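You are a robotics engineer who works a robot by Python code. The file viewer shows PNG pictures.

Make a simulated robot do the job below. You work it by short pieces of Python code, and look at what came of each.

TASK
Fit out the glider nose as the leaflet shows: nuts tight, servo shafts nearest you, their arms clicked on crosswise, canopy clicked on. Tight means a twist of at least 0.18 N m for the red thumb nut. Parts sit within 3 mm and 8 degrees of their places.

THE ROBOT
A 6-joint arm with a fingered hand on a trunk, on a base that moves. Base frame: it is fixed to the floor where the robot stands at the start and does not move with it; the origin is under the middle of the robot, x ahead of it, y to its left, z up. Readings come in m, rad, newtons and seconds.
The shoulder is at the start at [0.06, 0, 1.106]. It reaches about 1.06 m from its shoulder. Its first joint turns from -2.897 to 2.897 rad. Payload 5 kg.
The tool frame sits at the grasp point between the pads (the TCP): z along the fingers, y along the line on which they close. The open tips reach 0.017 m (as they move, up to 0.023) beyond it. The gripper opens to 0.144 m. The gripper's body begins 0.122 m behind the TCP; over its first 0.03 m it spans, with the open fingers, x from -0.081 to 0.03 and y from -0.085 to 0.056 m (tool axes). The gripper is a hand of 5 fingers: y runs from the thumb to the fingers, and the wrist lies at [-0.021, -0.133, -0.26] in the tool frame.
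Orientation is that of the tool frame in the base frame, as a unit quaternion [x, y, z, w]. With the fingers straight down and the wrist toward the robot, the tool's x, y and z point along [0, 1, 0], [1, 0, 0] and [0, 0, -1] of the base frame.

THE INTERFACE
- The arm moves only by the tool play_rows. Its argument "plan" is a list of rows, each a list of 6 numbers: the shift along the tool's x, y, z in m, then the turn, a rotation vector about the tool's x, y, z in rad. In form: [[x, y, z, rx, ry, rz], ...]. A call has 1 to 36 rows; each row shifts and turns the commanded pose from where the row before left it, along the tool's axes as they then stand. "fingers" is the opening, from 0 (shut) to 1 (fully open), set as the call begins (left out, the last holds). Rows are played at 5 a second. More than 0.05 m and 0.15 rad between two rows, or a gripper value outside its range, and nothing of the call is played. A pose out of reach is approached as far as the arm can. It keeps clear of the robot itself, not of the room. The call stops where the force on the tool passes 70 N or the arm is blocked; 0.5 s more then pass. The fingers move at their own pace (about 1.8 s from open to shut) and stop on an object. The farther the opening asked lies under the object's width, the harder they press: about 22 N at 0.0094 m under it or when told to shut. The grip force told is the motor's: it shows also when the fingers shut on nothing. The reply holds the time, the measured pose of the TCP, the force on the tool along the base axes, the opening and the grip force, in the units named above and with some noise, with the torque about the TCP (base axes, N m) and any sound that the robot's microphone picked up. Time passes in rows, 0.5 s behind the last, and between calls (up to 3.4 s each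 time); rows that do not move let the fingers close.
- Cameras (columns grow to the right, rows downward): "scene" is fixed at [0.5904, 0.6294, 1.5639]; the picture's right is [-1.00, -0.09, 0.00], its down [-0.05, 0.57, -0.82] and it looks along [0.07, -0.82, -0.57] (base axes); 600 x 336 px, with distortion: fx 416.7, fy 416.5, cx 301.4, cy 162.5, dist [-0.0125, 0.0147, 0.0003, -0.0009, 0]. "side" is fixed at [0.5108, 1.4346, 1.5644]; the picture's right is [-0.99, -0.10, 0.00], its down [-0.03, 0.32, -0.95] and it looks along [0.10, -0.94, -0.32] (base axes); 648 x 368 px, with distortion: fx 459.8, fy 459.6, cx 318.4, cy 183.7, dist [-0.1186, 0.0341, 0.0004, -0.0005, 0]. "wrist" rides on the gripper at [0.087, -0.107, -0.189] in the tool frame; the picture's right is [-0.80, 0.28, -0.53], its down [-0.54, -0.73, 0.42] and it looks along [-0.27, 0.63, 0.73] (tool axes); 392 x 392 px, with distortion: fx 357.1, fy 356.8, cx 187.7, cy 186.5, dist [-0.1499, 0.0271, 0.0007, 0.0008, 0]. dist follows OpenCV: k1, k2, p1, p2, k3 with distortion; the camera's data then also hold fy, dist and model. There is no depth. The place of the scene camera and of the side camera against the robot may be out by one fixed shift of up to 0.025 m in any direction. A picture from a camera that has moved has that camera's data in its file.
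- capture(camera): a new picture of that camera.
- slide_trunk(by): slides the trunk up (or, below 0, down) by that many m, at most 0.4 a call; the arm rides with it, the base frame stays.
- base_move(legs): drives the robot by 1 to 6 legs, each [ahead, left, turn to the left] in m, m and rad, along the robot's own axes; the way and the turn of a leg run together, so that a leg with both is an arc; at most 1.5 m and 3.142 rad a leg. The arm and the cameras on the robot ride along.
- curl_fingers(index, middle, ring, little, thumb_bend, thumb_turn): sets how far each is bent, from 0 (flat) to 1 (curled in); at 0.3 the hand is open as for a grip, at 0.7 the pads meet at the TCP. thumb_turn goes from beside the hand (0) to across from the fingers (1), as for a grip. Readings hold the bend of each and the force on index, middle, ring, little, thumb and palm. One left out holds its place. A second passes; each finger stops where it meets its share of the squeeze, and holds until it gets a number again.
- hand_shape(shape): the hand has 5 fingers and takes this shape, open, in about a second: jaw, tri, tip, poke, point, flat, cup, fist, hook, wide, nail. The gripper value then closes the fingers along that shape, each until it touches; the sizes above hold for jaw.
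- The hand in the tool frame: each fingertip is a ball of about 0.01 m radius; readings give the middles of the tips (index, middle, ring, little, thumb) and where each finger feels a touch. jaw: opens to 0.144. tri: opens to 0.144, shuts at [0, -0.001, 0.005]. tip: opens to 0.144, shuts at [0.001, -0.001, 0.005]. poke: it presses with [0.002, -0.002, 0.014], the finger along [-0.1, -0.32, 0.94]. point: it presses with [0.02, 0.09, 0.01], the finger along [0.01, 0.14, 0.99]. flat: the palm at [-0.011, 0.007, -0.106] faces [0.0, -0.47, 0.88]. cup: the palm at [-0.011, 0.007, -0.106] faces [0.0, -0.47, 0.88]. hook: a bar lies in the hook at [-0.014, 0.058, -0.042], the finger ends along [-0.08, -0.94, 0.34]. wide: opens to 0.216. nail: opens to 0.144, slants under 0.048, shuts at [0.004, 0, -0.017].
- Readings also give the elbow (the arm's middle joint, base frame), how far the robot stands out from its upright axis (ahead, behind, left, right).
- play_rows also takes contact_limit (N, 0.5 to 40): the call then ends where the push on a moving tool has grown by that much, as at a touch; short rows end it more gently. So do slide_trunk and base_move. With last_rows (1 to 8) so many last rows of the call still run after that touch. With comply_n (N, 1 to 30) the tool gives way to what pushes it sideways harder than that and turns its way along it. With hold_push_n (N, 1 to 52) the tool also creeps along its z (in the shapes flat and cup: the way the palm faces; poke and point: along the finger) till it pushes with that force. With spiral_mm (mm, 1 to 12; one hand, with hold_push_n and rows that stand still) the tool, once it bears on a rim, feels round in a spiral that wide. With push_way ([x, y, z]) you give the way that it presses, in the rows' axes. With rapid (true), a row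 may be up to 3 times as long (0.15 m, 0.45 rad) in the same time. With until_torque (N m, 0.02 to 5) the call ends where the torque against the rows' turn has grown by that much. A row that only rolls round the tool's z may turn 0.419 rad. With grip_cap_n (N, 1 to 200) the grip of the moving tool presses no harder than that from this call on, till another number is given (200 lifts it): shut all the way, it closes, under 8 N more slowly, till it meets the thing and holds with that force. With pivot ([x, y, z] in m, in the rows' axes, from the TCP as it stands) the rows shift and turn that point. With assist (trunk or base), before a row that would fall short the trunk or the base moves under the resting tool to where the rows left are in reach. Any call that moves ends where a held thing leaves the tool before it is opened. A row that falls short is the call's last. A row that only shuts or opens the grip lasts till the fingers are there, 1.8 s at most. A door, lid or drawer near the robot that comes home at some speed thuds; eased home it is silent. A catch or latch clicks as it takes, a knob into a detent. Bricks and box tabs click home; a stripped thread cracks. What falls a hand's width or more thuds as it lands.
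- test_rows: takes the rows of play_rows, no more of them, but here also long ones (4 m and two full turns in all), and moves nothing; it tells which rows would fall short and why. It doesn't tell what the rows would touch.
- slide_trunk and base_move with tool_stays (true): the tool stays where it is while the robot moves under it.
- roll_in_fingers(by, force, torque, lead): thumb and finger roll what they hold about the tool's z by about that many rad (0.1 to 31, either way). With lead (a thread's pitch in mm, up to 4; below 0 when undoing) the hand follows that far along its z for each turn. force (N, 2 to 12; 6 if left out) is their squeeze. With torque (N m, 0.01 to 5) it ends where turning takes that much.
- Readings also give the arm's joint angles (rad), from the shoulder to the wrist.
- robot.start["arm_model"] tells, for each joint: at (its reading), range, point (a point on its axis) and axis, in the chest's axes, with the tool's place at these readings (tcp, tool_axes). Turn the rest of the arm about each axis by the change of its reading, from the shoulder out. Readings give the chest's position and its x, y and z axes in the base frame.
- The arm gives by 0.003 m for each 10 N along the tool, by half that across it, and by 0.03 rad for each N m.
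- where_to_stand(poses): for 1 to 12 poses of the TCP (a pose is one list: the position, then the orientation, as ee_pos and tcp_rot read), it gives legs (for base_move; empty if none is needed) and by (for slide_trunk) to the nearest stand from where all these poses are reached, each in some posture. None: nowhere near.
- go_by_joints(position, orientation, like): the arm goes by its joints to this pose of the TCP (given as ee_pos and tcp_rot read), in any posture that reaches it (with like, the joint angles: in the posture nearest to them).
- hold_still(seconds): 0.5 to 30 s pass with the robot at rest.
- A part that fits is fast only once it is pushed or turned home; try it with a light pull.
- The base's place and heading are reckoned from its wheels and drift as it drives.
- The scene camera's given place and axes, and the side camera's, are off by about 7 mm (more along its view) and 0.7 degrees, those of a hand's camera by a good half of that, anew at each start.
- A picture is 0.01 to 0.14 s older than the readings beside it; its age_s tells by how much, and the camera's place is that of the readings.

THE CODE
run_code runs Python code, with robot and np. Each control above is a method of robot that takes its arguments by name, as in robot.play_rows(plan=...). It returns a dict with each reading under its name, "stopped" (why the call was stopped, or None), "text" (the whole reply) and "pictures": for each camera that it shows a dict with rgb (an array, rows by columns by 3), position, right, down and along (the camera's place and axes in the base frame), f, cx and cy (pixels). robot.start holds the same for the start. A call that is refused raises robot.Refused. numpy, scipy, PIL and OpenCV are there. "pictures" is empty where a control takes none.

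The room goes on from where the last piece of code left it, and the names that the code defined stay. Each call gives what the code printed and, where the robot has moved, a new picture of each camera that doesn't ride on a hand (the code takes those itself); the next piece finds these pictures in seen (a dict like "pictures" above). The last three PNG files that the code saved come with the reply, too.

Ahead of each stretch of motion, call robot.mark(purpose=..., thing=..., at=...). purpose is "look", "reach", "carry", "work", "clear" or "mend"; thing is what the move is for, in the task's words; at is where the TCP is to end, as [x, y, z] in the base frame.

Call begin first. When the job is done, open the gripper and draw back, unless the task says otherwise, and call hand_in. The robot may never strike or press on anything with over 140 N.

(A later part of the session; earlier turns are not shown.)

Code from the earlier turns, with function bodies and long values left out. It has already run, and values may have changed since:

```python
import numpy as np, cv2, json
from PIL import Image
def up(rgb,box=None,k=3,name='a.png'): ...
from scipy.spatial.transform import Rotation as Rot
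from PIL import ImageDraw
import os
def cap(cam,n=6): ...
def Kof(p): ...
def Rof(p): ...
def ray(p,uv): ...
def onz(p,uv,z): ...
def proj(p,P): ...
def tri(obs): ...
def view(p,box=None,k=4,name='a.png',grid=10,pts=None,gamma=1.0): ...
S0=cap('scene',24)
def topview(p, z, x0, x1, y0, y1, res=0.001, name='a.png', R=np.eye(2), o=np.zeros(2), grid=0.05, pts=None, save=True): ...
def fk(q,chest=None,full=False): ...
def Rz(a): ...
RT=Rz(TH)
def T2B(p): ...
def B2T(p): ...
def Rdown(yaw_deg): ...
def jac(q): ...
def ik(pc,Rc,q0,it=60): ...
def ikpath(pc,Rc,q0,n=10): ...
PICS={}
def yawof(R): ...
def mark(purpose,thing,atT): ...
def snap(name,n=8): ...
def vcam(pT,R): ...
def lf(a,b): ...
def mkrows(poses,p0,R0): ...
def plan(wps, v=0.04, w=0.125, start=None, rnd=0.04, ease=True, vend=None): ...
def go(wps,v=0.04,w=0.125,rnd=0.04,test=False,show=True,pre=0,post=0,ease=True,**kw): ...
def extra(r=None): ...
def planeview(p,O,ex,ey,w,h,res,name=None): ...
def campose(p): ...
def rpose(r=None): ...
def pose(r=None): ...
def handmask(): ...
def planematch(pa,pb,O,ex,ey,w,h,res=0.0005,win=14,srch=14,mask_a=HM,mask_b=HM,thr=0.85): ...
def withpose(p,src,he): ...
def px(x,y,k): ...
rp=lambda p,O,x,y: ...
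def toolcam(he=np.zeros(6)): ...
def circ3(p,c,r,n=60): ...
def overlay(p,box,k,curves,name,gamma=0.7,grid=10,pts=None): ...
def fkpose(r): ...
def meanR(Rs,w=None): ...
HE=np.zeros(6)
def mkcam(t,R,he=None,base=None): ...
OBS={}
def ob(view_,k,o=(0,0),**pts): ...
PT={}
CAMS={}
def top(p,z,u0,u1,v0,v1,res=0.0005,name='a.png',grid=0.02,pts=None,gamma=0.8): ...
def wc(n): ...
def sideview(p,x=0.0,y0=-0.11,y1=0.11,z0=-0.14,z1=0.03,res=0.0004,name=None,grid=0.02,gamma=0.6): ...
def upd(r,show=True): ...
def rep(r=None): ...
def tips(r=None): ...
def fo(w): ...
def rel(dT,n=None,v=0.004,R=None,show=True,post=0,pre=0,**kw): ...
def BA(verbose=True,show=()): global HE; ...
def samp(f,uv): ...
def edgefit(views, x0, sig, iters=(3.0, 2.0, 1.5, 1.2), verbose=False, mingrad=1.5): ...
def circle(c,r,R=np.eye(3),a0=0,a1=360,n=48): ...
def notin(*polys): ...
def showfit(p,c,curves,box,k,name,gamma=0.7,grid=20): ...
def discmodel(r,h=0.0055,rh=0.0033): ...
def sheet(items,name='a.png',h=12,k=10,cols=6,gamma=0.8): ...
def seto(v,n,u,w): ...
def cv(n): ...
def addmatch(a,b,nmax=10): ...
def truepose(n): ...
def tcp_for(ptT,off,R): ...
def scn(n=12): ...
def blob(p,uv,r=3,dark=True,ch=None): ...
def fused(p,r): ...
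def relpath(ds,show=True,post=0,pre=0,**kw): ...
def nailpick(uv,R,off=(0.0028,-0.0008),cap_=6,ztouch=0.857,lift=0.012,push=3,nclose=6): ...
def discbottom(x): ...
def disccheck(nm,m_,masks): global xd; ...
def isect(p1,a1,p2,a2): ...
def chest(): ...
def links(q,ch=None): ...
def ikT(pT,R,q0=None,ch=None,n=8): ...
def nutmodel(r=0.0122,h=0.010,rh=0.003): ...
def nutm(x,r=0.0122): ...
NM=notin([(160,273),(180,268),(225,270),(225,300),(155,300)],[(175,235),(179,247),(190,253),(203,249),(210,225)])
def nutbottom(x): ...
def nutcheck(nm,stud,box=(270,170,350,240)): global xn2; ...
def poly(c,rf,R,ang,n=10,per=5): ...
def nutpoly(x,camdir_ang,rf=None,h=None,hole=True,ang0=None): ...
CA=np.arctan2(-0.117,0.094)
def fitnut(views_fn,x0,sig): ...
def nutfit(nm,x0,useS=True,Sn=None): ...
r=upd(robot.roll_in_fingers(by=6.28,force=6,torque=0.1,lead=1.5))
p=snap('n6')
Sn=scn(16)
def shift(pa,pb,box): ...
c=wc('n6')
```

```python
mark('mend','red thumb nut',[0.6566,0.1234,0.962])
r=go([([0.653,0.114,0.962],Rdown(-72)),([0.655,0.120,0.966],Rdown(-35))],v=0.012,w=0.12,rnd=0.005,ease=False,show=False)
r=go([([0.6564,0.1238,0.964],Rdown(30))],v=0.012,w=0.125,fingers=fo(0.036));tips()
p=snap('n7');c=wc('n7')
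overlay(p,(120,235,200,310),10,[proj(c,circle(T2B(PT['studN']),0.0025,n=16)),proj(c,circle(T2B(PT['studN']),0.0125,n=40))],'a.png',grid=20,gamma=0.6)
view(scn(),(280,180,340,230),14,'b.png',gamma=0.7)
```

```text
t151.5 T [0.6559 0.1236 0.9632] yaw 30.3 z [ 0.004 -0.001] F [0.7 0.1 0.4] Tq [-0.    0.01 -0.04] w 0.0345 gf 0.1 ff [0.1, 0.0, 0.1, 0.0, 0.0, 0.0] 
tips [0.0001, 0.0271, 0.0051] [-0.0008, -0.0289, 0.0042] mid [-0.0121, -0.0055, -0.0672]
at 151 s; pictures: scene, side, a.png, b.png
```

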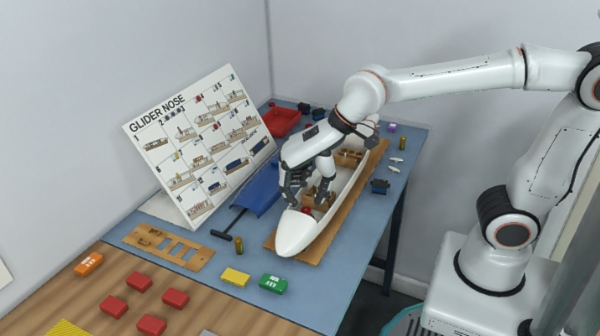

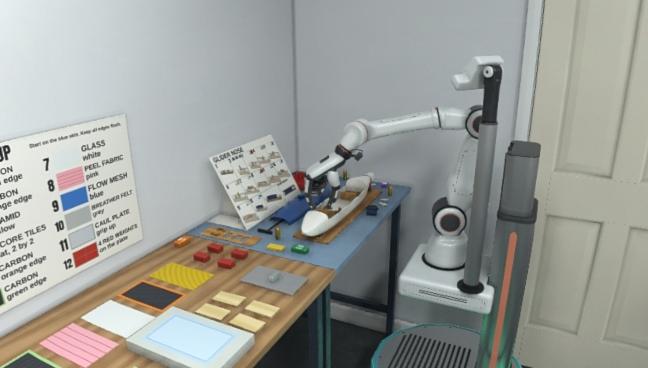

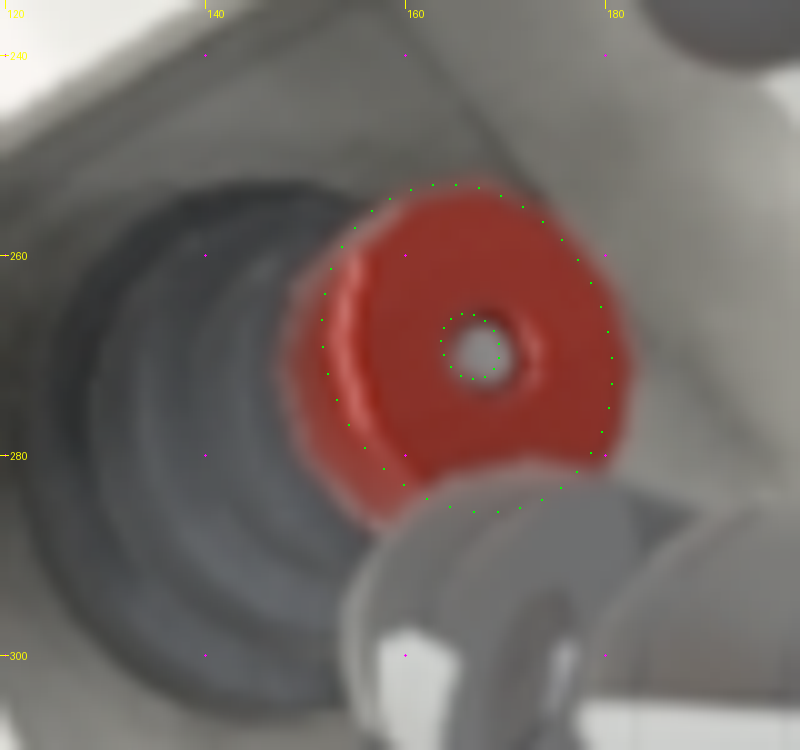

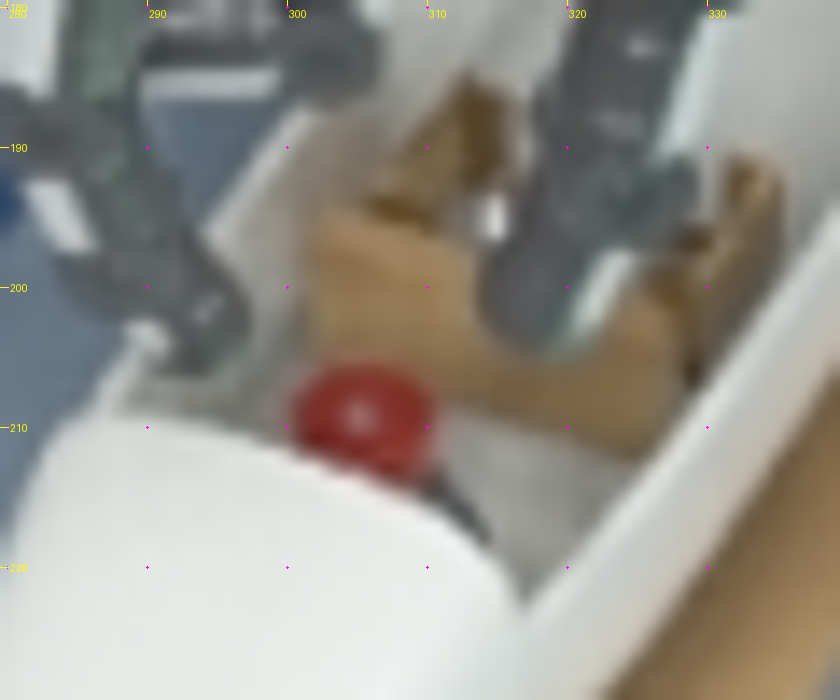

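```python
p=PICS['n7'];us=blob(p,(167.8,269.8),3.5,dark=False,ch=(0,.5,.5));Sn=scn(16);ss=blob(Sn,(305.1,209),2,dark=False,ch=(0,.5,.5));print(us,ss)
seto('n7','studN',*us);seto('S','studN',*ss);seto('S','studF',314.3,192.7);seto('S','studR',344.2,151.5)
ob('n6',2.5,studR=(698,262),h1=(661,215),h2=(690,245),ff1=(402,503))
ob('s1',2.5,discS=(421,659),studF=(605,177),studR=(849,192),studN=(484,191),ff1=(530,130),can1=(226,44))
ob('m1',2.5,discM=(417,671),discS=(674,947),trH1=(682,265),trC2=(626,227),trC3=(744,108),foam3=(544,341),foam4=(603,273))
ob('n0',2.5,nut1=(329,513),nut3=(497,256),sv3=(531,406));ob('n1',2.5,nut1=(330,353),nut3=(539,96),nut2=(425,660),sv3=(592,241),sv2=(547,364))
ob('s1',2.5,sv2=(826,39));del OBS['s1','sv2'];del OBS['n6','ff1']
PT.pop('studR',None);PT.pop('nut3',None)
BA(False,show=('studN','studF','studR','h1','h2','h3','nut1','nut2','nut3','sv3','ff1','ff2','ff4'));TC=toolcam(HE)
def stackm(x):
    c=T2B([x[0],x[1],0]);a=yawc+np.array([-70,70])
    return [circle(c+[0,0,x[2]],0.014,np.eye(3),*a,30),circle(c+[0,0,x[2]-x[3]],0.018,np.eye(3),*a,30),circle(c+[0,0,x[2]-2*x[3]],0.022,np.eye(3),*a,30)]
def camang(c,P): d=c['position']-T2B(P);return np.degrees(np.arctan2(d[1],d[0]))
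c=CAMS['n7'];yawc=camang(c,PT['studN'])
for nm in('s6','n7'):
    c=cv(nm);curves=[circle(T2B([*PT['studN'][:2],z]),r_,n=60) for z,r_ in((0.919,0.014),(0.911,0.018),(0.903,0.022),(PT['studN'][2],0.0025))]
    overlay(PICS[nm],(95,240,190,320),9,[proj(c,L) for L in curves],'a.png' if nm=='s6' else 'b.png',0.5,20)
```

```text
[167.8739 270.0182] [305.2881 209.3053]
HE [ 0.0076 -0.0099 -0.0096 -0.0003  0.0077 -0.0035] sd [0.0005 0.0006 0.0008 0.0014 0.0013 0.0011] chi2 183.4 dof 301
    ff1 [0.6894 0.0749 0.9268] [0.6 0.6 0.9] {'g2': 0.8, 'g3': 1.1, 's1': 0.2}
    ff2 [0.6901 0.0666 0.9268] [1.3 0.9 2.6] 
    ff4 [0.622  0.0763 0.9264] [0.8 0.7 2.5] 
  foam3 [0.7046 0.3321 0.87  ] [0.9 0.6 1.3] {'S': 0.6, 'g4': 0.9, 'm1': 3.8, 'w1': 0.5}
     h1 [ 0.679  -0.1813  0.9146] [0.6 0.7 1. ] 
     h2 [ 0.6561 -0.1814  0.9148] [0.6 0.7 1. ] 
     h3 [ 0.6338 -0.1814  0.9133] [0.6 0.7 1.2] 
   nut1 [ 0.8687 -0.3395  0.8737] [0.8 0.9 1.2] 
   nut2 [ 0.7721 -0.3782  0.8733] [0.6 1.1 1.4] 
   nut3 [ 1.068  -0.434   0.8748] [1.3 1.7 1.4] 
  studF [0.6563 0.0709 0.9412] [0.5 0.6 0.9] {'S': 1.2, 'g2': 0.3, 'g3': 0.2, 's1': 0.2}
  studN [0.6565 0.1228 0.9331] [0.5 0.6 0.9] 
  studR [ 0.6556 -0.1313  0.9396] [0.6 1.4 1.1] {'S': 1.6, 'n6': 0.2, 's1': 0.1, 'w1': 0.2}
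    sv3 [ 0.9393 -0.4295  0.9064] [1.8 2.9 2.5]
at 151 s; pictures: a.png, b.png
```

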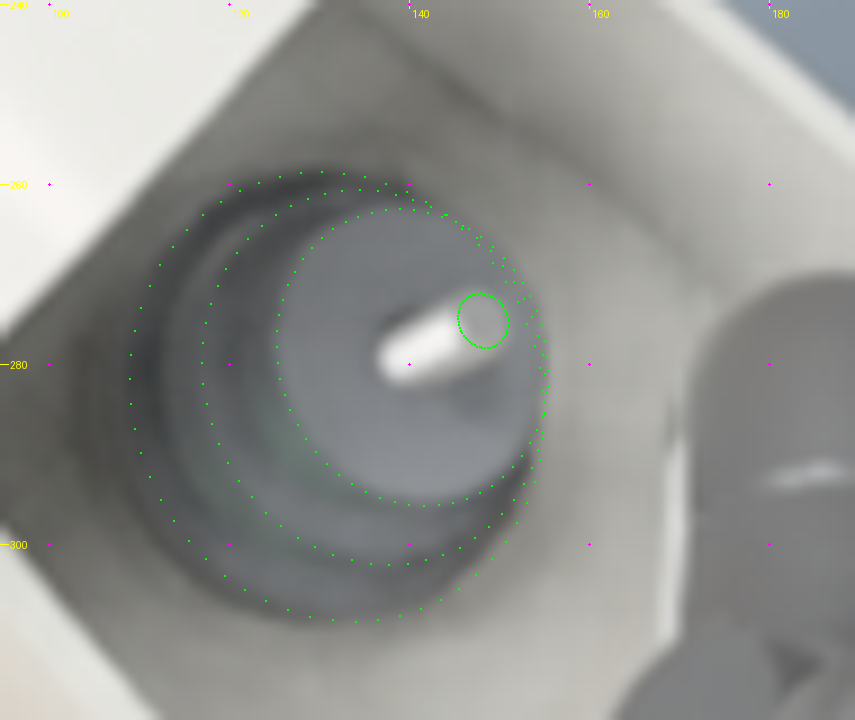

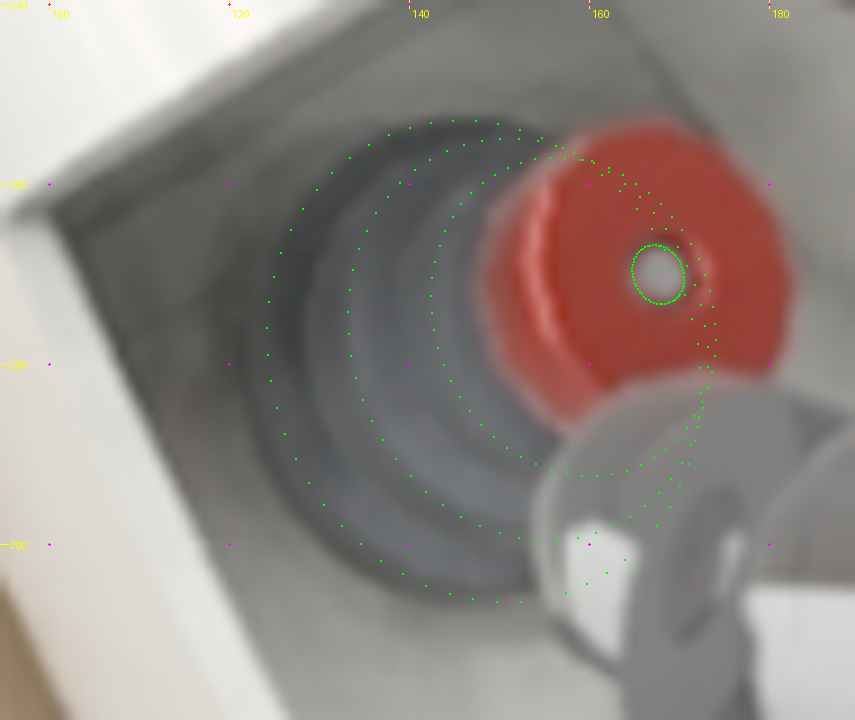

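```python
mark('work','red thumb nut',[0.657,0.123,0.935])
Rn=Rdown(20);t=tcp_for([0.6565,0.1228,0.9300],[0.0,-0.001,0.005],Rn);print(t)
r=go([(t+[0,0,0.012],Rn),(t,None)],v=0.01,rnd=0.005)
p=snap('n8')
r=upd(robot.roll_in_fingers(by=0.6,force=6,lead=1.5));tips()
p=snap('n9')
A=[];
for n in('n8','n9'): view(PICS[n],(140,225,220,305),8,'t.png',20,gamma=0.6);A.append(np.array(Image.open('t.png')))
os.remove('t.png');Image.fromarray(np.hstack(A)).save('a.png')
```

```text
[0.6574 0.1231 0.935 ]
t152.5 T [0.657  0.1226 0.9357] yaw 20.0 z [-0.002  0.002] F [ 0.3 -0.6  0.4] Tq [ 0.01 -0.01 -0.01] w 0.0345 gf 0.0 ff [0.0, 0.0, 0.0, 0.1, 0.0, 0.0] 
t159.7 T [0.6567 0.1224 0.9356] yaw 19.8 z [-0.003  0.007] F [-0.4 -0.3 -0.4] Tq [0.   0.   0.03] w 0.0308 gf 0.0 ff [0.1, 0.0, 0.0, 0.0, 0.0, 0.0] STOP:it turns too hard, or the strokes slip, at about 0.58 N m
    ['mean force: [-0.94, -0.55, 0.24]', 'fingers rolled: 0.436', 'strokes: 2', 'stopped: it turns too hard, or the strokes slip, at about 0.58 N m']
tips [0.0068, 0.0243, 0.0059] [-0.007, -0.0245, 0.0035] mid [-0.0117, -0.0047, -0.0724]
at 160 s; pictures: scene, side, a.png
```

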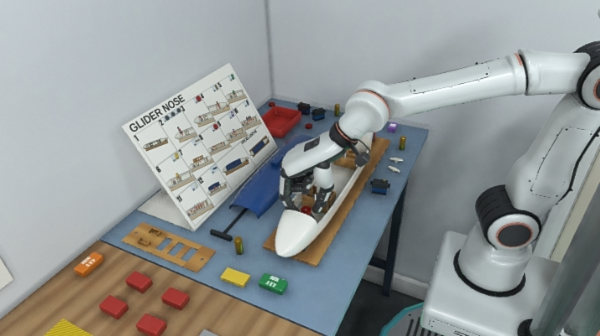

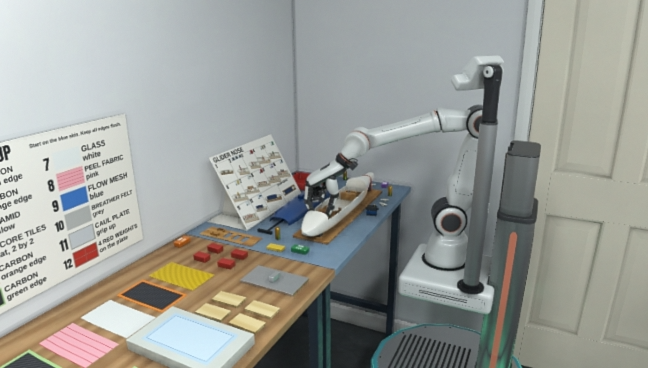

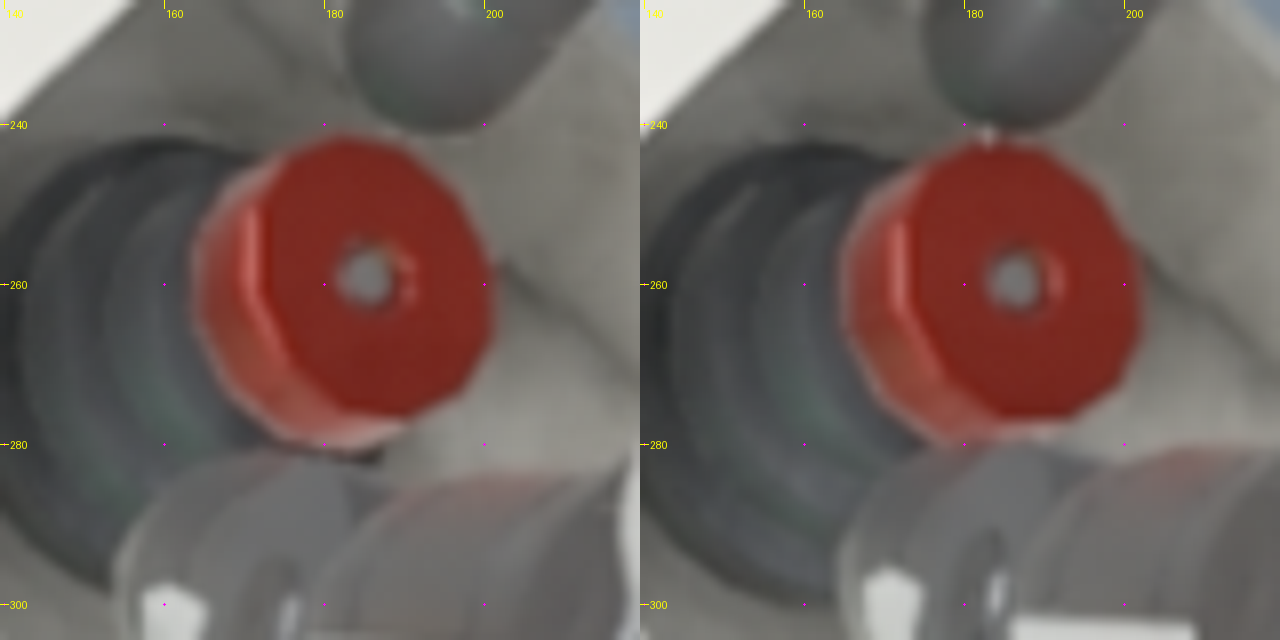

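```python
def vplane(nm,v,u0=0.59,u1=0.72,z0=0.89,z1=0.98,res=0.00025,grid=0.01):
    c=cv(nm);us=np.arange(u1,u0,-res);zs=np.arange(z1,z0,-res);U,Z=np.meshgrid(us,zs);P=np.c_[U.ravel(),np.full(U.size,v),Z.ravel()]@RT.T
    uv=proj(c,P).reshape(len(zs),len(us),2).astype(np.float32);im=Image.fromarray(cv2.remap(c['rgb'],uv[...,0],uv[...,1],cv2.INTER_CUBIC));d=ImageDraw.Draw(im)
    for z in np.arange(np.ceil(z0/grid)*grid,z1,grid):
        d.text((2,(z1-z)/res-5),'%.3f'%z,fill=(255,0,0))
        for u in np.arange(np.ceil(u0/grid)*grid,u1,grid):
            a,b=(u1-u)/res,(z1-z)/res;d.line([(a-2,b),(a+2,b)],fill=(255,0,255));d.line([(a,b-2),(a,b+2)],fill=(255,0,255))
    for u in np.arange(np.ceil(u0/grid)*grid,u1,grid): d.text(((u1-u)/res-12,2),'%.3f'%u,fill=(255,0,0))
    return np.array(im)
Image.fromarray(np.vstack([np.hstack([vplane(n,0.156) for n in('S','s1')]),np.hstack([vplane(n,0.156) for n in('n6','w1')])])).save('a.png')
```

```text
at 160 s; pictures: a.png
```

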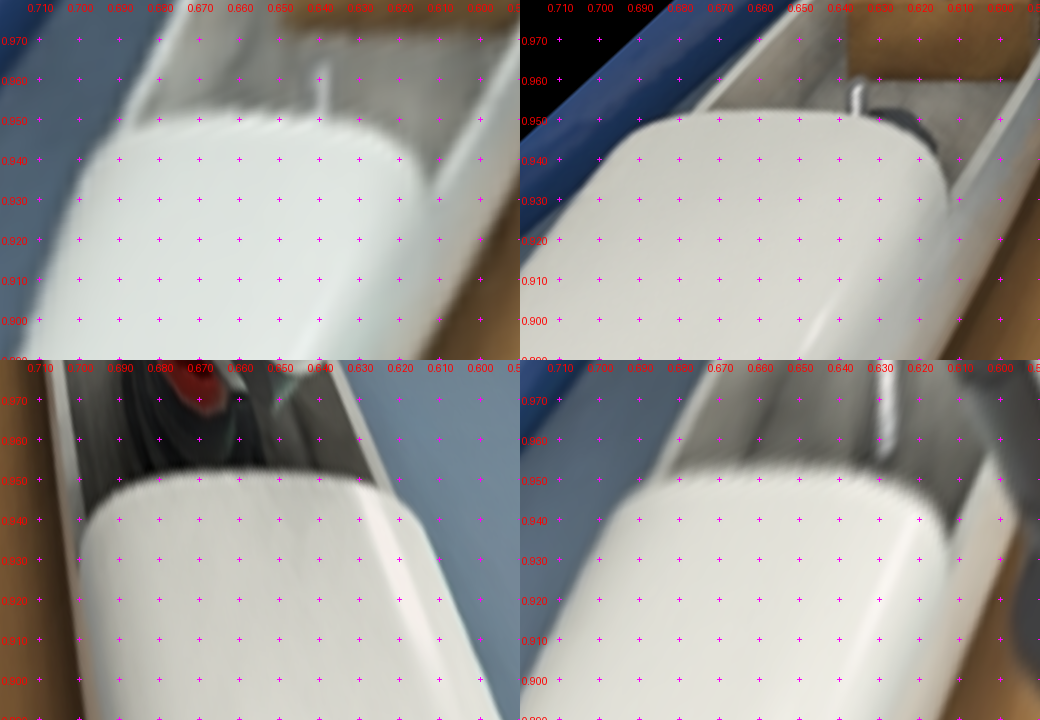

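```python
def turnrows(yaw_to,axisT,dz=0.0,step=0.36,R0=None,fix=True):
    # roll about the tool's z to yaw_to; a first row trims place and tilt toward the stud axis
    p0,R0=pose();a=np.radians(yawof(R0)-yaw_to);n=int(np.ceil(abs(a)/step));rows=[[0,0,0,0,0,float(a/n)]]*n
    return rows
def trimrow(axisT,z=None,gain=0.7):
    p0,R0=pose();e=np.r_[np.array(axisT[:2])-B2T(p0)[:2],0 if z is None else z-B2T(p0)[2]]
    e[:2]*=gain*(np.abs(e[:2])>0.0005)
    rv=np.cross(R0[:,2],[0,0,-1.]);rv*=0.5*(np.linalg.norm(rv)>0.006)
    return [float(x) for x in np.r_[R0.T@T2B(e),R0.T@rv]]
def stroke(axisT,z,y0,y1,cap_=8,tq=0.10,step=0.36,wopen=0.031,back=True,show=True):
    if back:
        r=upd(robot.play_rows(plan=[[0.]*6]+turnrows(y0,axisT,step=0.41)+[trimrow(axisT,z)],fingers=fo(wopen)),False)
        if r['stopped']: rep();return r
    r=upd(robot.play_rows(plan=[[0.]*6]*2+turnrows(y1,axisT,step=step),fingers=0.0,grip_cap_n=cap_,until_torque=tq),show)
    return r
AX=[0.6567,0.1228]
for i in range(3):
    r=stroke(AX,0.935,36,-25)
    p=snap('k%d'%i,4)
    if r['stopped']: break
A=[]
for n in range(i+1): view(PICS['k%d'%n],(140,225,220,305),6,'t.png',20,gamma=0.6);A.append(np.array(Image.open('t.png')))
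os.remove('t.png');Image.fromarray(np.hstack(A)).save('a.png')
```

```text
t163.3 T [0.6575 0.1233 0.9349] yaw -24.9 z [0.008 0.009] F [-2.7 -1.1  0.5] Tq [-0.04  0.    0.01] w 0.0216 gf 8.1 ff [5.6, 0.0, 0.0, 0.0, 7.2, 0.0] 
    ['touch: [[0.0021, 0.0109, 0.0052], -, -, -, [-0.0016, -0.0131, 0.0045]]']
t169.0 T [0.6571 0.1226 0.9345] yaw -24.9 z [ 0.001 -0.004] F [1.5 0.2 0.2] Tq [-0.01  0.02  0.04] w 0.0231 gf 3.7 ff [2.6, 0.0, 0.1, 0.0, 1.7, 0.1] 
    ['touch: [[0.0011, 0.0118, 0.0048], -, -, -, [0.0, -0.0117, 0.0036]]']
t174.1 T [0.6574 0.1241 0.9352] yaw -25.0 z [0.007 0.001] F [0.  1.4 0.2] Tq [-0.01 -0.01  0.  ] w 0.022 gf 7.8 ff [6.2, 0.0, 0.0, 0.0, 6.2, 0.0] 
    ['touch: [[0.0019, 0.0119, 0.0048], -, -, -, [-0.0012, -0.0131, 0.0041]]']
at 174 s; pictures: scene, side, a.png
```

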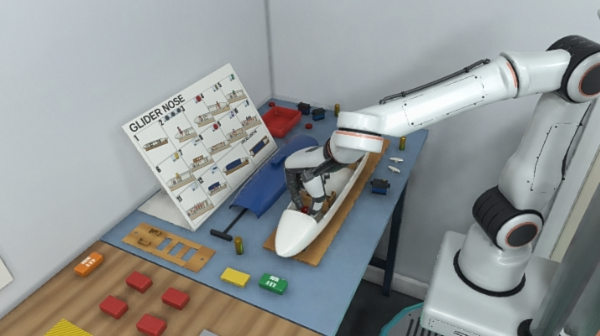

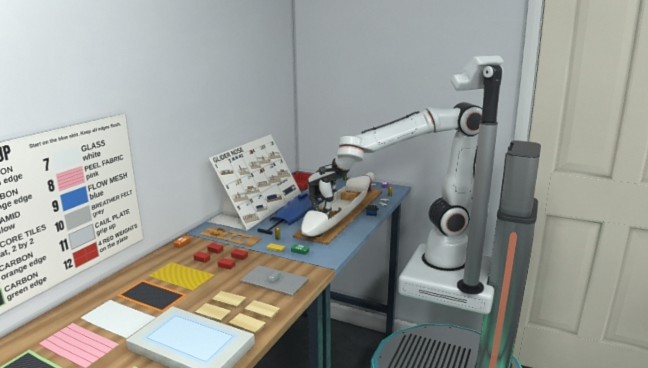

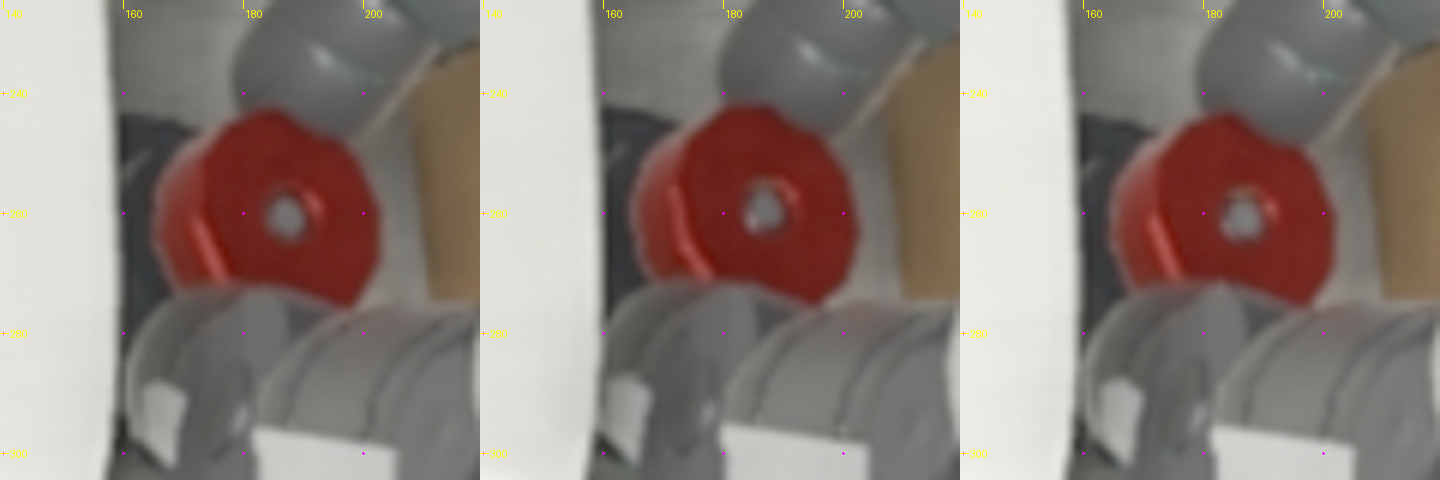

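```python
def nutpoly(x,camdir_ang,rf=None,h=None,hole=False,ang0=None,n=10):
    R=Rot.from_rotvec([x[3],x[4],0]).as_matrix();c=x[:3];rf=rf or x[7];h=h or x[6]
    T_,an=poly(c,rf,R,x[5],n);B_,_=poly(c+R[:,2]*h,rf,R,x[5],n)
    if ang0 is not None: an=an-x[5]+ang0
    near=np.cos(an-camdir_ang)>0.25;far=np.cos(an-camdir_ang)<0.05
    return [t for t,f in zip(T_,far) if f]+[b for b,f in zip(B_,near) if f]+([circle(c,0.0031,R,n=16)] if hole else [])
def redpic(p):
    q=dict(p);f=p['rgbf'];rr=(f[...,0]-0.5*(f[...,1]+f[...,2]));q['rgbf']=np.dstack([np.clip(rr,0,60)]*3);return q
for n_ in(8,10,12):
    for nm in('n8','n9'):
        x,vs=fitnut(lambda a0:[(PICS[nm],TC,lambda x:nutpoly(x,CA,ang0=a0,n=n_),None)],[0,0,0.002,0,0,0,0.0084,0.0123],[.002,.002,.0002,.003,.003,.3,.003,.002])
view(PICS['n8'],(155,235,210,290),14,'a.png',20,gamma=0.6);view(PICS['k2'],(155,235,210,290),14,'b.png',20,gamma=0.6)
```

```text
nut [ 0.0003 -0.0001  0.002  -0.      0.      0.2848  0.0084  0.0127] score 0.218
nut [-0.0007  0.0004  0.002   0.0001 -0.      0.6371  0.0095  0.0125] score 0.279
nut [ 0.0001  0.      0.002   0.0001 -0.      0.4873  0.0092  0.0126] score 0.192
nut [-0.0008  0.0002  0.002  -0.      0.0001  0.2423  0.0093  0.0126] score 0.21
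nut [ 0.0001  0.0002  0.002   0.0002 -0.0001  0.1601  0.0095  0.0126] score 0.106
nut [-0.0009  0.0004  0.002   0.0001  0.0001  0.1092  0.01    0.0124] score 0.141
at 174 s; pictures: a.png, b.png
```

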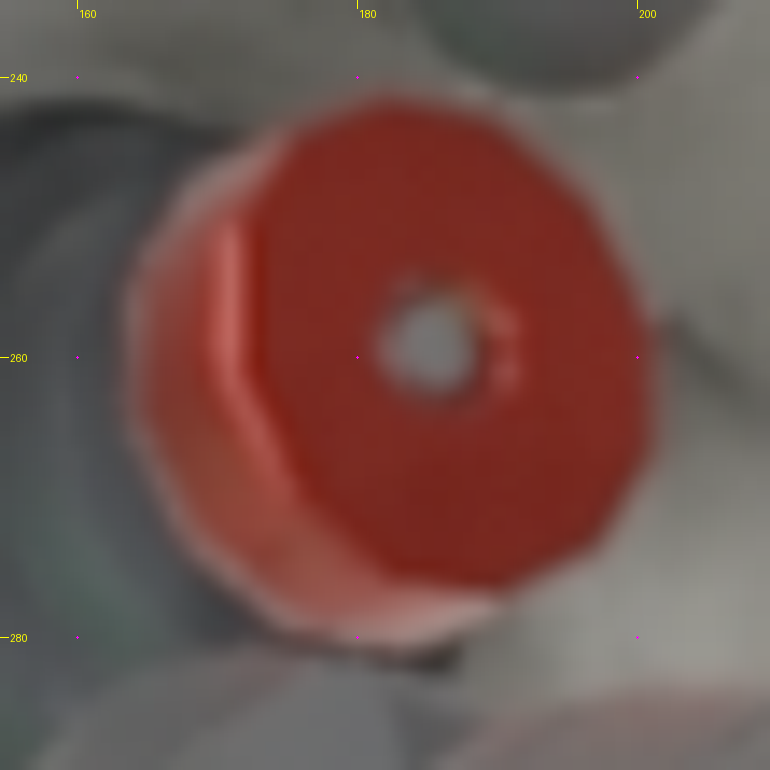

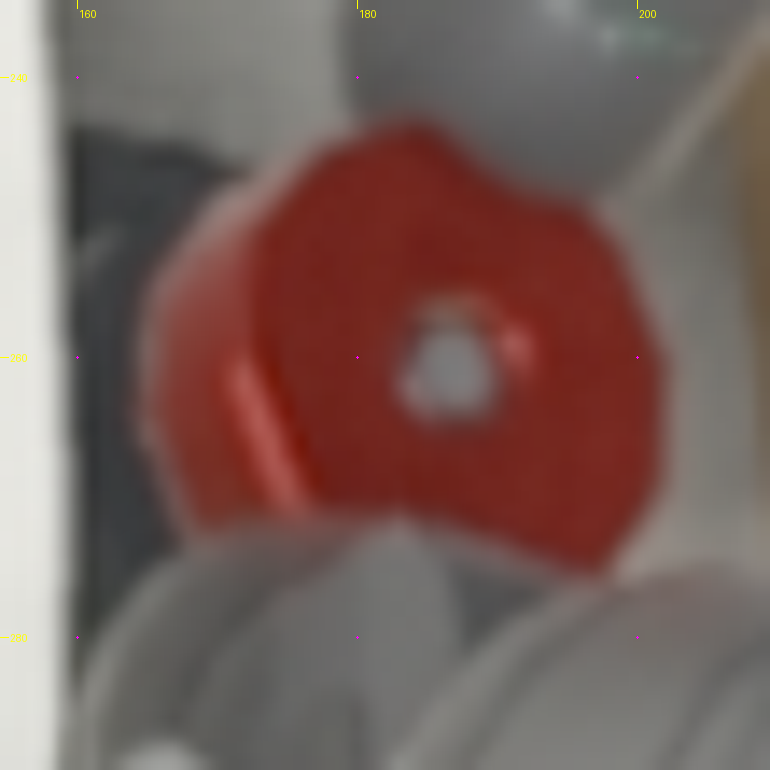

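```python
NH,NR=0.0097,0.0125
def fitnut(views_fn,x0,sig,quiet=False):
    best=None
    for a in np.arange(0,30,7.5):
        y=np.array(x0,float);y[5]=np.radians(a);vs=views_fn(y[5]);x,tg=edgefit(vs,y,sig)
        e=np.concatenate([np.abs(((proj(c,np.vstack(m_(x)))-t)*n).sum(1))[ok] for (p,c,m_,mk),(t,n,ok) in zip(vs,tg)]);sc=np.mean(np.minimum(e,0.6))
        if best is None or sc<best[0]: best=(sc,x,vs)
    if not quiet: print('nut',best[1],'score',round(best[0],3))
    return best[1],best[2]
def nutheight(nm,stud='studN',ztop=None,mask=None):
    p=PICS[nm];t,R=fused(p,p['r']);s=(T2B(PT[stud])-t)@R;x0=s.copy()
    if ztop is not None: x0[2]+=PT[stud][2]-ztop
    x,vs=fitnut(lambda a0:[(p,TC,lambda x:nutpoly(x,CA,NR,NH,ang0=a0,n=12),mask)],np.r_[x0,0,0,0],[.002,.002,.0002,.003,.003,.3],True)
    us=blob(p,proj(TC,x[:3]+[0,0,s[2]-x0[2]])[0],3.2,dark=False,ch=(0,.5,.5));d=proj(TC,x[:3]+[0,0,s[2]-x0[2]])[0];dz=(proj(TC,x[:3]+[0,0,-0.001])[0]-proj(TC,x[:3])[0])
    h=(us-d)@dz/(dz@dz)+(x0[2]-s[2])*1000
    print(nm,'stud above nut top mm %.2f'%h,'side px %.2f'%(np.cross(dz/np.linalg.norm(dz),us-d)),'facet %.1f'%((np.degrees(x[5])-yawof(R))%30),'nut in tool',x[:3])
    return h
for nm in('n5','n7','n8','n9','k0','k1','k2'): nutheight(nm,mask=NM if nm[0]=='k' or nm=='n5' else None)
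```

```text
n5 stud above nut top mm -1.82 side px 0.28 facet 17.4 nut in tool [-0.0012  0.0015  0.0063]
n7 stud above nut top mm -0.61 side px 0.06 facet 21.4 nut in tool [-0.002   0.0008  0.0301]
n8 stud above nut top mm -0.83 side px -0.32 facet 19.5 nut in tool [-0.0003  0.0005  0.0026]
n9 stud above nut top mm -0.88 side px -0.25 facet 17.3 nut in tool [-0.0011  0.0006  0.0025]
k0 stud above nut top mm -0.84 side px 0.46 facet 8.1 nut in tool [-0.0013  0.0001  0.0017]
k1 stud above nut top mm -0.98 side px 0.07 facet 23.2 nut in tool [-0.0008  0.0003  0.0014]
k2 stud above nut top mm -0.72 side px 0.22 facet 7.3 nut in tool [-0.0012 -0.0003  0.0021]
at 174 s; pictures: none, as the robot has not moved
```

```python
def stroke(axisT,z,y0,y1,cap_=10,tq=0.10,step=0.36,wopen=0.033,back=True,show=True,push=3):
    if back:
        r=upd(robot.play_rows(plan=[[0.]*6]+turnrows(y0,axisT,step=0.41)+[trimrow(axisT,z)],fingers=fo(wopen)),False)
        if r['stopped']: rep();return r
    kw=dict(hold_push_n=push) if push else {}
    r=upd(robot.play_rows(plan=[[0.]*6]*3+turnrows(y1,axisT,step=step),fingers=0.0,grip_cap_n=cap_,until_torque=tq,**kw),show)
    return r
for i in range(3,5):
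    r=stroke(AX,0.935,36,-25)
    p=snap('k%d'%i,6);nutheight('k%d'%i,mask=NM)
    if r['stopped']: break
view(p,(155,235,210,290),12,'a.png',20,gamma=0.6)
```

```text
t180.1 T [0.6561 0.119  0.9333] yaw -25.5 z [ 0.004 -0.004] F [-4.5 -8.1  0.5] Tq [-0.04  0.04  0.01] w 0.0234 gf 10.3 ff [7.6, 0.0, 0.0, 0.0, 9.0, 0.0] 
    ['touch: [[0.003, 0.0108, 0.006], -, -, -, [0.0016, -0.0136, 0.0036]]']
k3 stud above nut top mm -1.85 side px 0.50 facet 2.1 nut in tool [ 0.0037 -0.001   0.0002]
t186.1 T [0.6553 0.1246 0.9334] yaw -25.0 z [ 0.009 -0.005] F [ 1.9 -1.5  2.2] Tq [-0.05 -0.04  0.05] w 0.0223 gf 10.3 ff [9.3, 0.0, 0.0, 0.0, 7.6, 0.0] 
    ['touch: [[-0.0003, 0.0142, 0.005], -, -, -, [0.0005, -0.0112, 0.0034]]']
k4 stud above nut top mm -1.36 side px 0.41 facet 6.3 nut in tool [-0.0004  0.0013  0.0004]
at 186 s; pictures: scene, side, a.png
```

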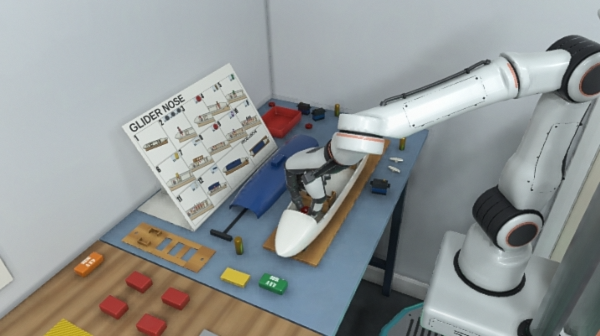

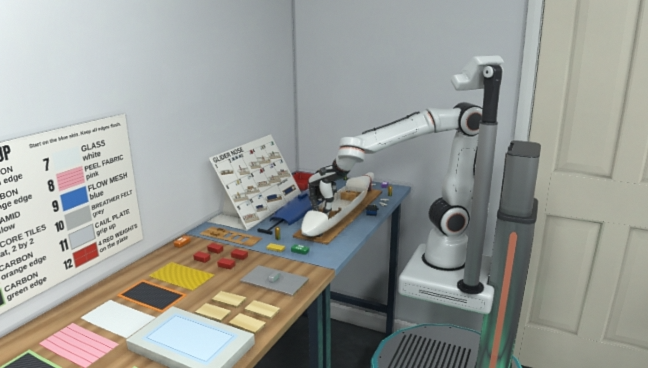

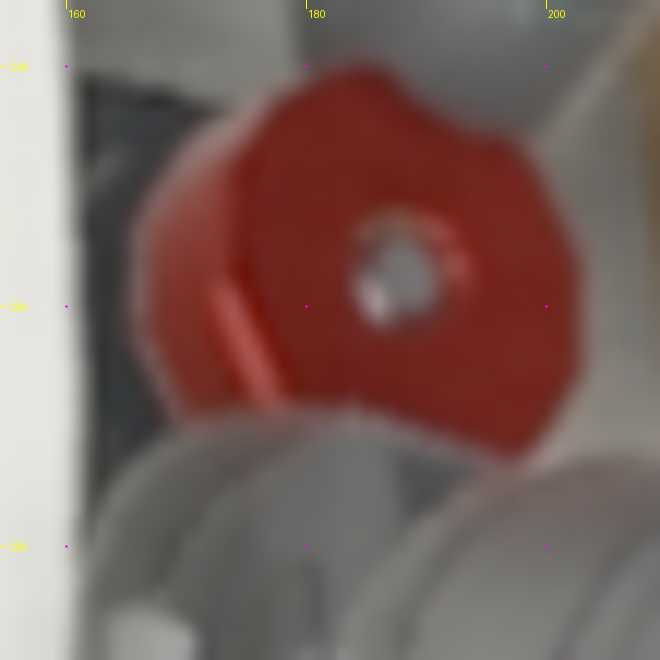

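```python
def nutheight(nm,stud='studN',ztop=None,mask=None,tile=False):
    p=PICS[nm];t,R=fused(p,p['r']);s=(T2B(PT[stud])-t)@R;x0=s.copy()
    if ztop is not None: x0[2]+=PT[stud][2]-ztop
    x,vs=fitnut(lambda a0:[(p,TC,lambda x:nutpoly(x,CA,NR,NH,ang0=a0,n=12),mask)],np.r_[x0,0,0,0],[.002,.002,.0002,.003,.003,.3],True)
    # far edge of the stud's top: where green falls to the red level, along the image of the axis
    hs=np.arange(-3,12,0.1);far=-np.array([np.cos(CA),np.sin(CA),0]);uv=proj(TC,x[:3]+0.0025*far+np.outer(hs,[0,0,-0.001]));f=samp(p['rgbf'],uv);g=(f[:,1]+f[:,2])/(f.sum(1))
    thr=(np.percentile(g,92)+np.median(g[-15:]))/2;i=np.where(g>thr)[0];j=i[0]
    while j+1<len(g) and g[j+1]>thr: j+=1
    print(nm,'stud above nut top mm %.1f'%hs[j],'nut in tool',x[:3],'facet %.0f'%((np.degrees(x[5])-yawof(R))%30))
    return hs[j],proj(TC,x[:3])[0]
it=[]
for nm in('n5','n8','n9','k0','k1','k2','k3','k4'):
    h,c=nutheight(nm,mask=NM if nm[0]=='k' or nm=='n5' else None);it.append((nm,nm,c))
sheet(it,'a.png',h=10,k=16,cols=4)
```

```text
n5 stud above nut top mm -0.5 nut in tool [-0.0012  0.0015  0.0063] facet 17
n8 stud above nut top mm -0.4 nut in tool [-0.0003  0.0005  0.0026] facet 20
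n9 stud above nut top mm -0.5 nut in tool [-0.0011  0.0006  0.0025] facet 17
k0 stud above nut top mm -0.8 nut in tool [-0.0013  0.0001  0.0017] facet 8
k1 stud above nut top mm -0.5 nut in tool [-0.0008  0.0003  0.0014] facet 23
k2 stud above nut top mm -0.3 nut in tool [-0.0012 -0.0003  0.0021] facet 7
k3 stud above nut top mm -0.6 nut in tool [ 0.0037 -0.001   0.0002] facet 2
k4 stud above nut top mm -0.4 nut in tool [-0.0004  0.0013  0.0004] facet 6
at 186 s; pictures: a.png
```

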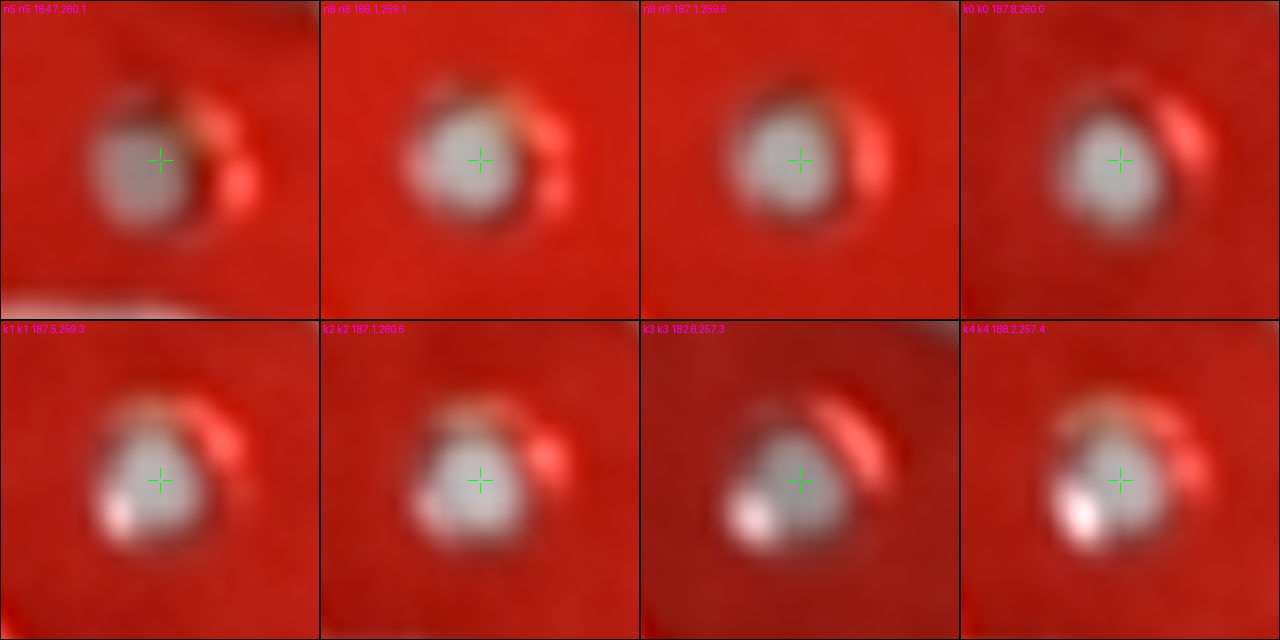

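```python
def stroke(axisT,z,y0,y1,cap_=9,tq=0.10,step=0.36,wopen=0.033,back=True,show=True,nz=1):
    if back:
        r=upd(robot.play_rows(plan=[[0.]*6]+turnrows(y0,axisT,step=0.41)+[trimrow(axisT,z)],fingers=fo(wopen)),False)
        if r['stopped']: rep();return r
    r=upd(robot.play_rows(plan=[[0.]*6]*nz+turnrows(y1,axisT,step=step),fingers=0.0,grip_cap_n=cap_,until_torque=tq),False)
    if show:
        p,R=pose();print('t%.1f'%r['t'],B2T(p),'yaw %.0f'%yawof(R),'F',B2T(r['ft_force']).round(1),'Tz',r['ft_torque'][2],'w',r['grip_width'],'gf',r['gripper_force'],r['stopped'] or '')
    return r
it=[]
for i in range(5,13):
    r=stroke(AX,0.934,36,-25,nz=2)
    p=snap('k%d'%i,3)
    if i%2==0: h,c=nutheight('k%d'%i,mask=NM,ztop=0.932);it.append(('','k%d'%i,c))
    if r['stopped']: break
if it: sheet(it,'a.png',h=24,k=7,cols=4)
```

```text
t191.4 [0.6575 0.1239 0.9338] yaw -25 F [ 3.5 -3.   0.4] Tz 0.04 w 0.021 gf 9.1 
t196.8 [0.6572 0.1239 0.9327] yaw -25 F [ 0.5 -0.   0.2] Tz 0.01 w 0.0226 gf 5.0 
k6 stud above nut top mm 0.2 nut in tool [-0.0012 -0.0001  0.0007] facet 22
t202.2 [0.6571 0.1226 0.9343] yaw -25 F [ 0.3 -0.2  0.2] Tz 0.05 w 0.0206 gf 9.2 
t207.6 [0.6579 0.1226 0.9343] yaw -25 F [-2.1 -2.2 -0.6] Tz 0.04 w 0.0219 gf 8.9 
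k8 stud above nut top mm 0.3 nut in tool [-0.0002 -0.0013  0.0023] facet 4
t212.8 [0.6573 0.1225 0.9349] yaw -25 F [-3.1 -1.8  0.3] Tz 0.01 w 0.0182 gf 9.2 
t218.2 [0.6569 0.1225 0.9344] yaw -25 F [ 1.5 -0.7 -1.5] Tz -0.01 w 0.0185 gf 9.4 
k10 stud above nut top mm 0.8 nut in tool [ 0.0002 -0.0002  0.0023] facet 2
t223.5 [0.6567 0.123  0.9341] yaw -25 F [-0.3  0.6  0.7] Tz 0.05 w 0.0189 gf 5.1 
t228.8 [0.6564 0.1224 0.9332] yaw -25 F [ 0.1 -1.9  0.2] Tz 0.02 w 0.02 gf 8.7 
k12 stud above nut top mm 1.4 nut in tool [ 0.0008 -0.0001  0.0011] facet 17
at 229 s; pictures: scene, side, a.png
```

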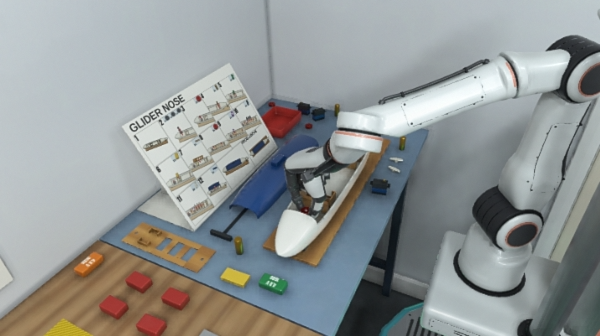

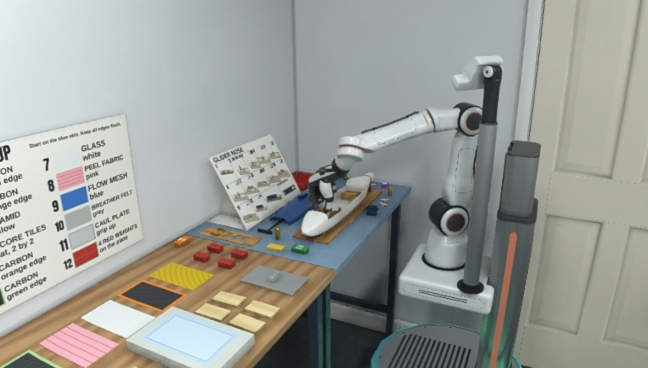

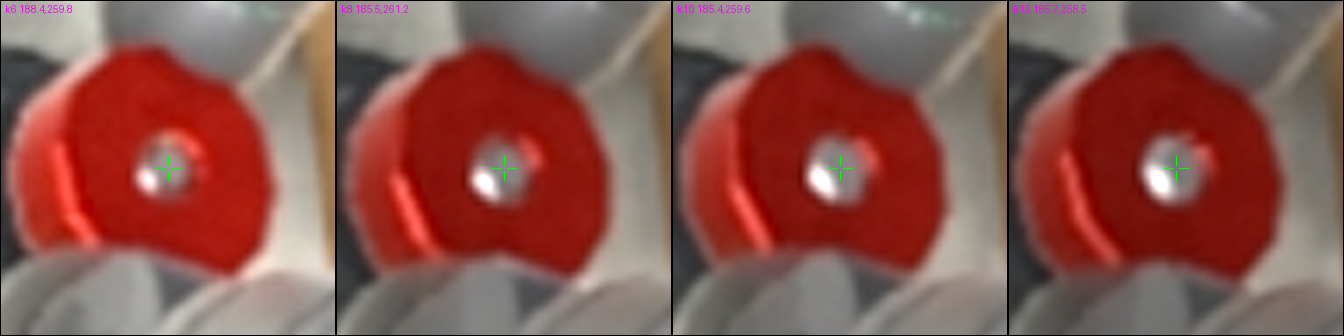

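```python
it=[]
for i in range(13,25):
    r=stroke(AX,0.9325,36,-25,nz=2,tq=0.09)
    p=snap('k%d'%i,3)
    if i%3==0 or r['stopped']: h,c=nutheight('k%d'%i,mask=NM,ztop=0.9305);it.append(('','k%d'%i,c))
    if r['stopped']: break
if it: sheet(it,'a.png',h=24,k=7,cols=4)
```

```text
t234.2 [0.6564 0.1231 0.9321] yaw -25 F [-0.8 -0.5 -0.5] Tz 0.05 w 0.0234 gf 9.3 
t239.6 [0.6573 0.1231 0.9331] yaw -25 F [-0.  -1.3  1.4] Tz 0.04 w 0.0165 gf 8.4 
t245.2 [0.6561 0.1219 0.9316] yaw -25 F [-2.5  1.1  0.1] Tz 0.03 w 0.0209 gf 9.7 
k15 stud above nut top mm 1.6 nut in tool [ 0.0008 -0.0002  0.001 ] facet 6
t250.6 [0.6559 0.1231 0.9317] yaw -25 F [ 0.8 -0.7 -0.6] Tz 0.02 w 0.0223 gf 4.8 
t255.9 [0.6562 0.1222 0.9348] yaw -25 F [ 0.1 -1.5 -0.6] Tz 0.06 w 0.0215 gf 9.3 
t261.1 [0.6569 0.123  0.9317] yaw -25 F [2.5 0.2 0.5] Tz 0.01 w 0.0206 gf 7.9 
k18 stud above nut top mm 1.9 nut in tool [-0.0002 -0.      0.0012] facet 24
t267.2 [0.6576 0.1231 0.9319] yaw -25 F [-1.7 -0.3  2.5] Tz 0.08 w 0.0199 gf 9.0 
t273.2 [0.6551 0.1218 0.9313] yaw -25 F [ 1.5  0.3 -0.7] Tz 0.11 w 0.0186 gf 9.0 stopped in row 5: the torque grew by the amount asked; the commanded pose is now the measured one
k20 stud above nut top mm 2.1 nut in tool [0.0016 0.0006 0.0008] facet 22
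at 273 s; pictures: scene, side, a.png
```

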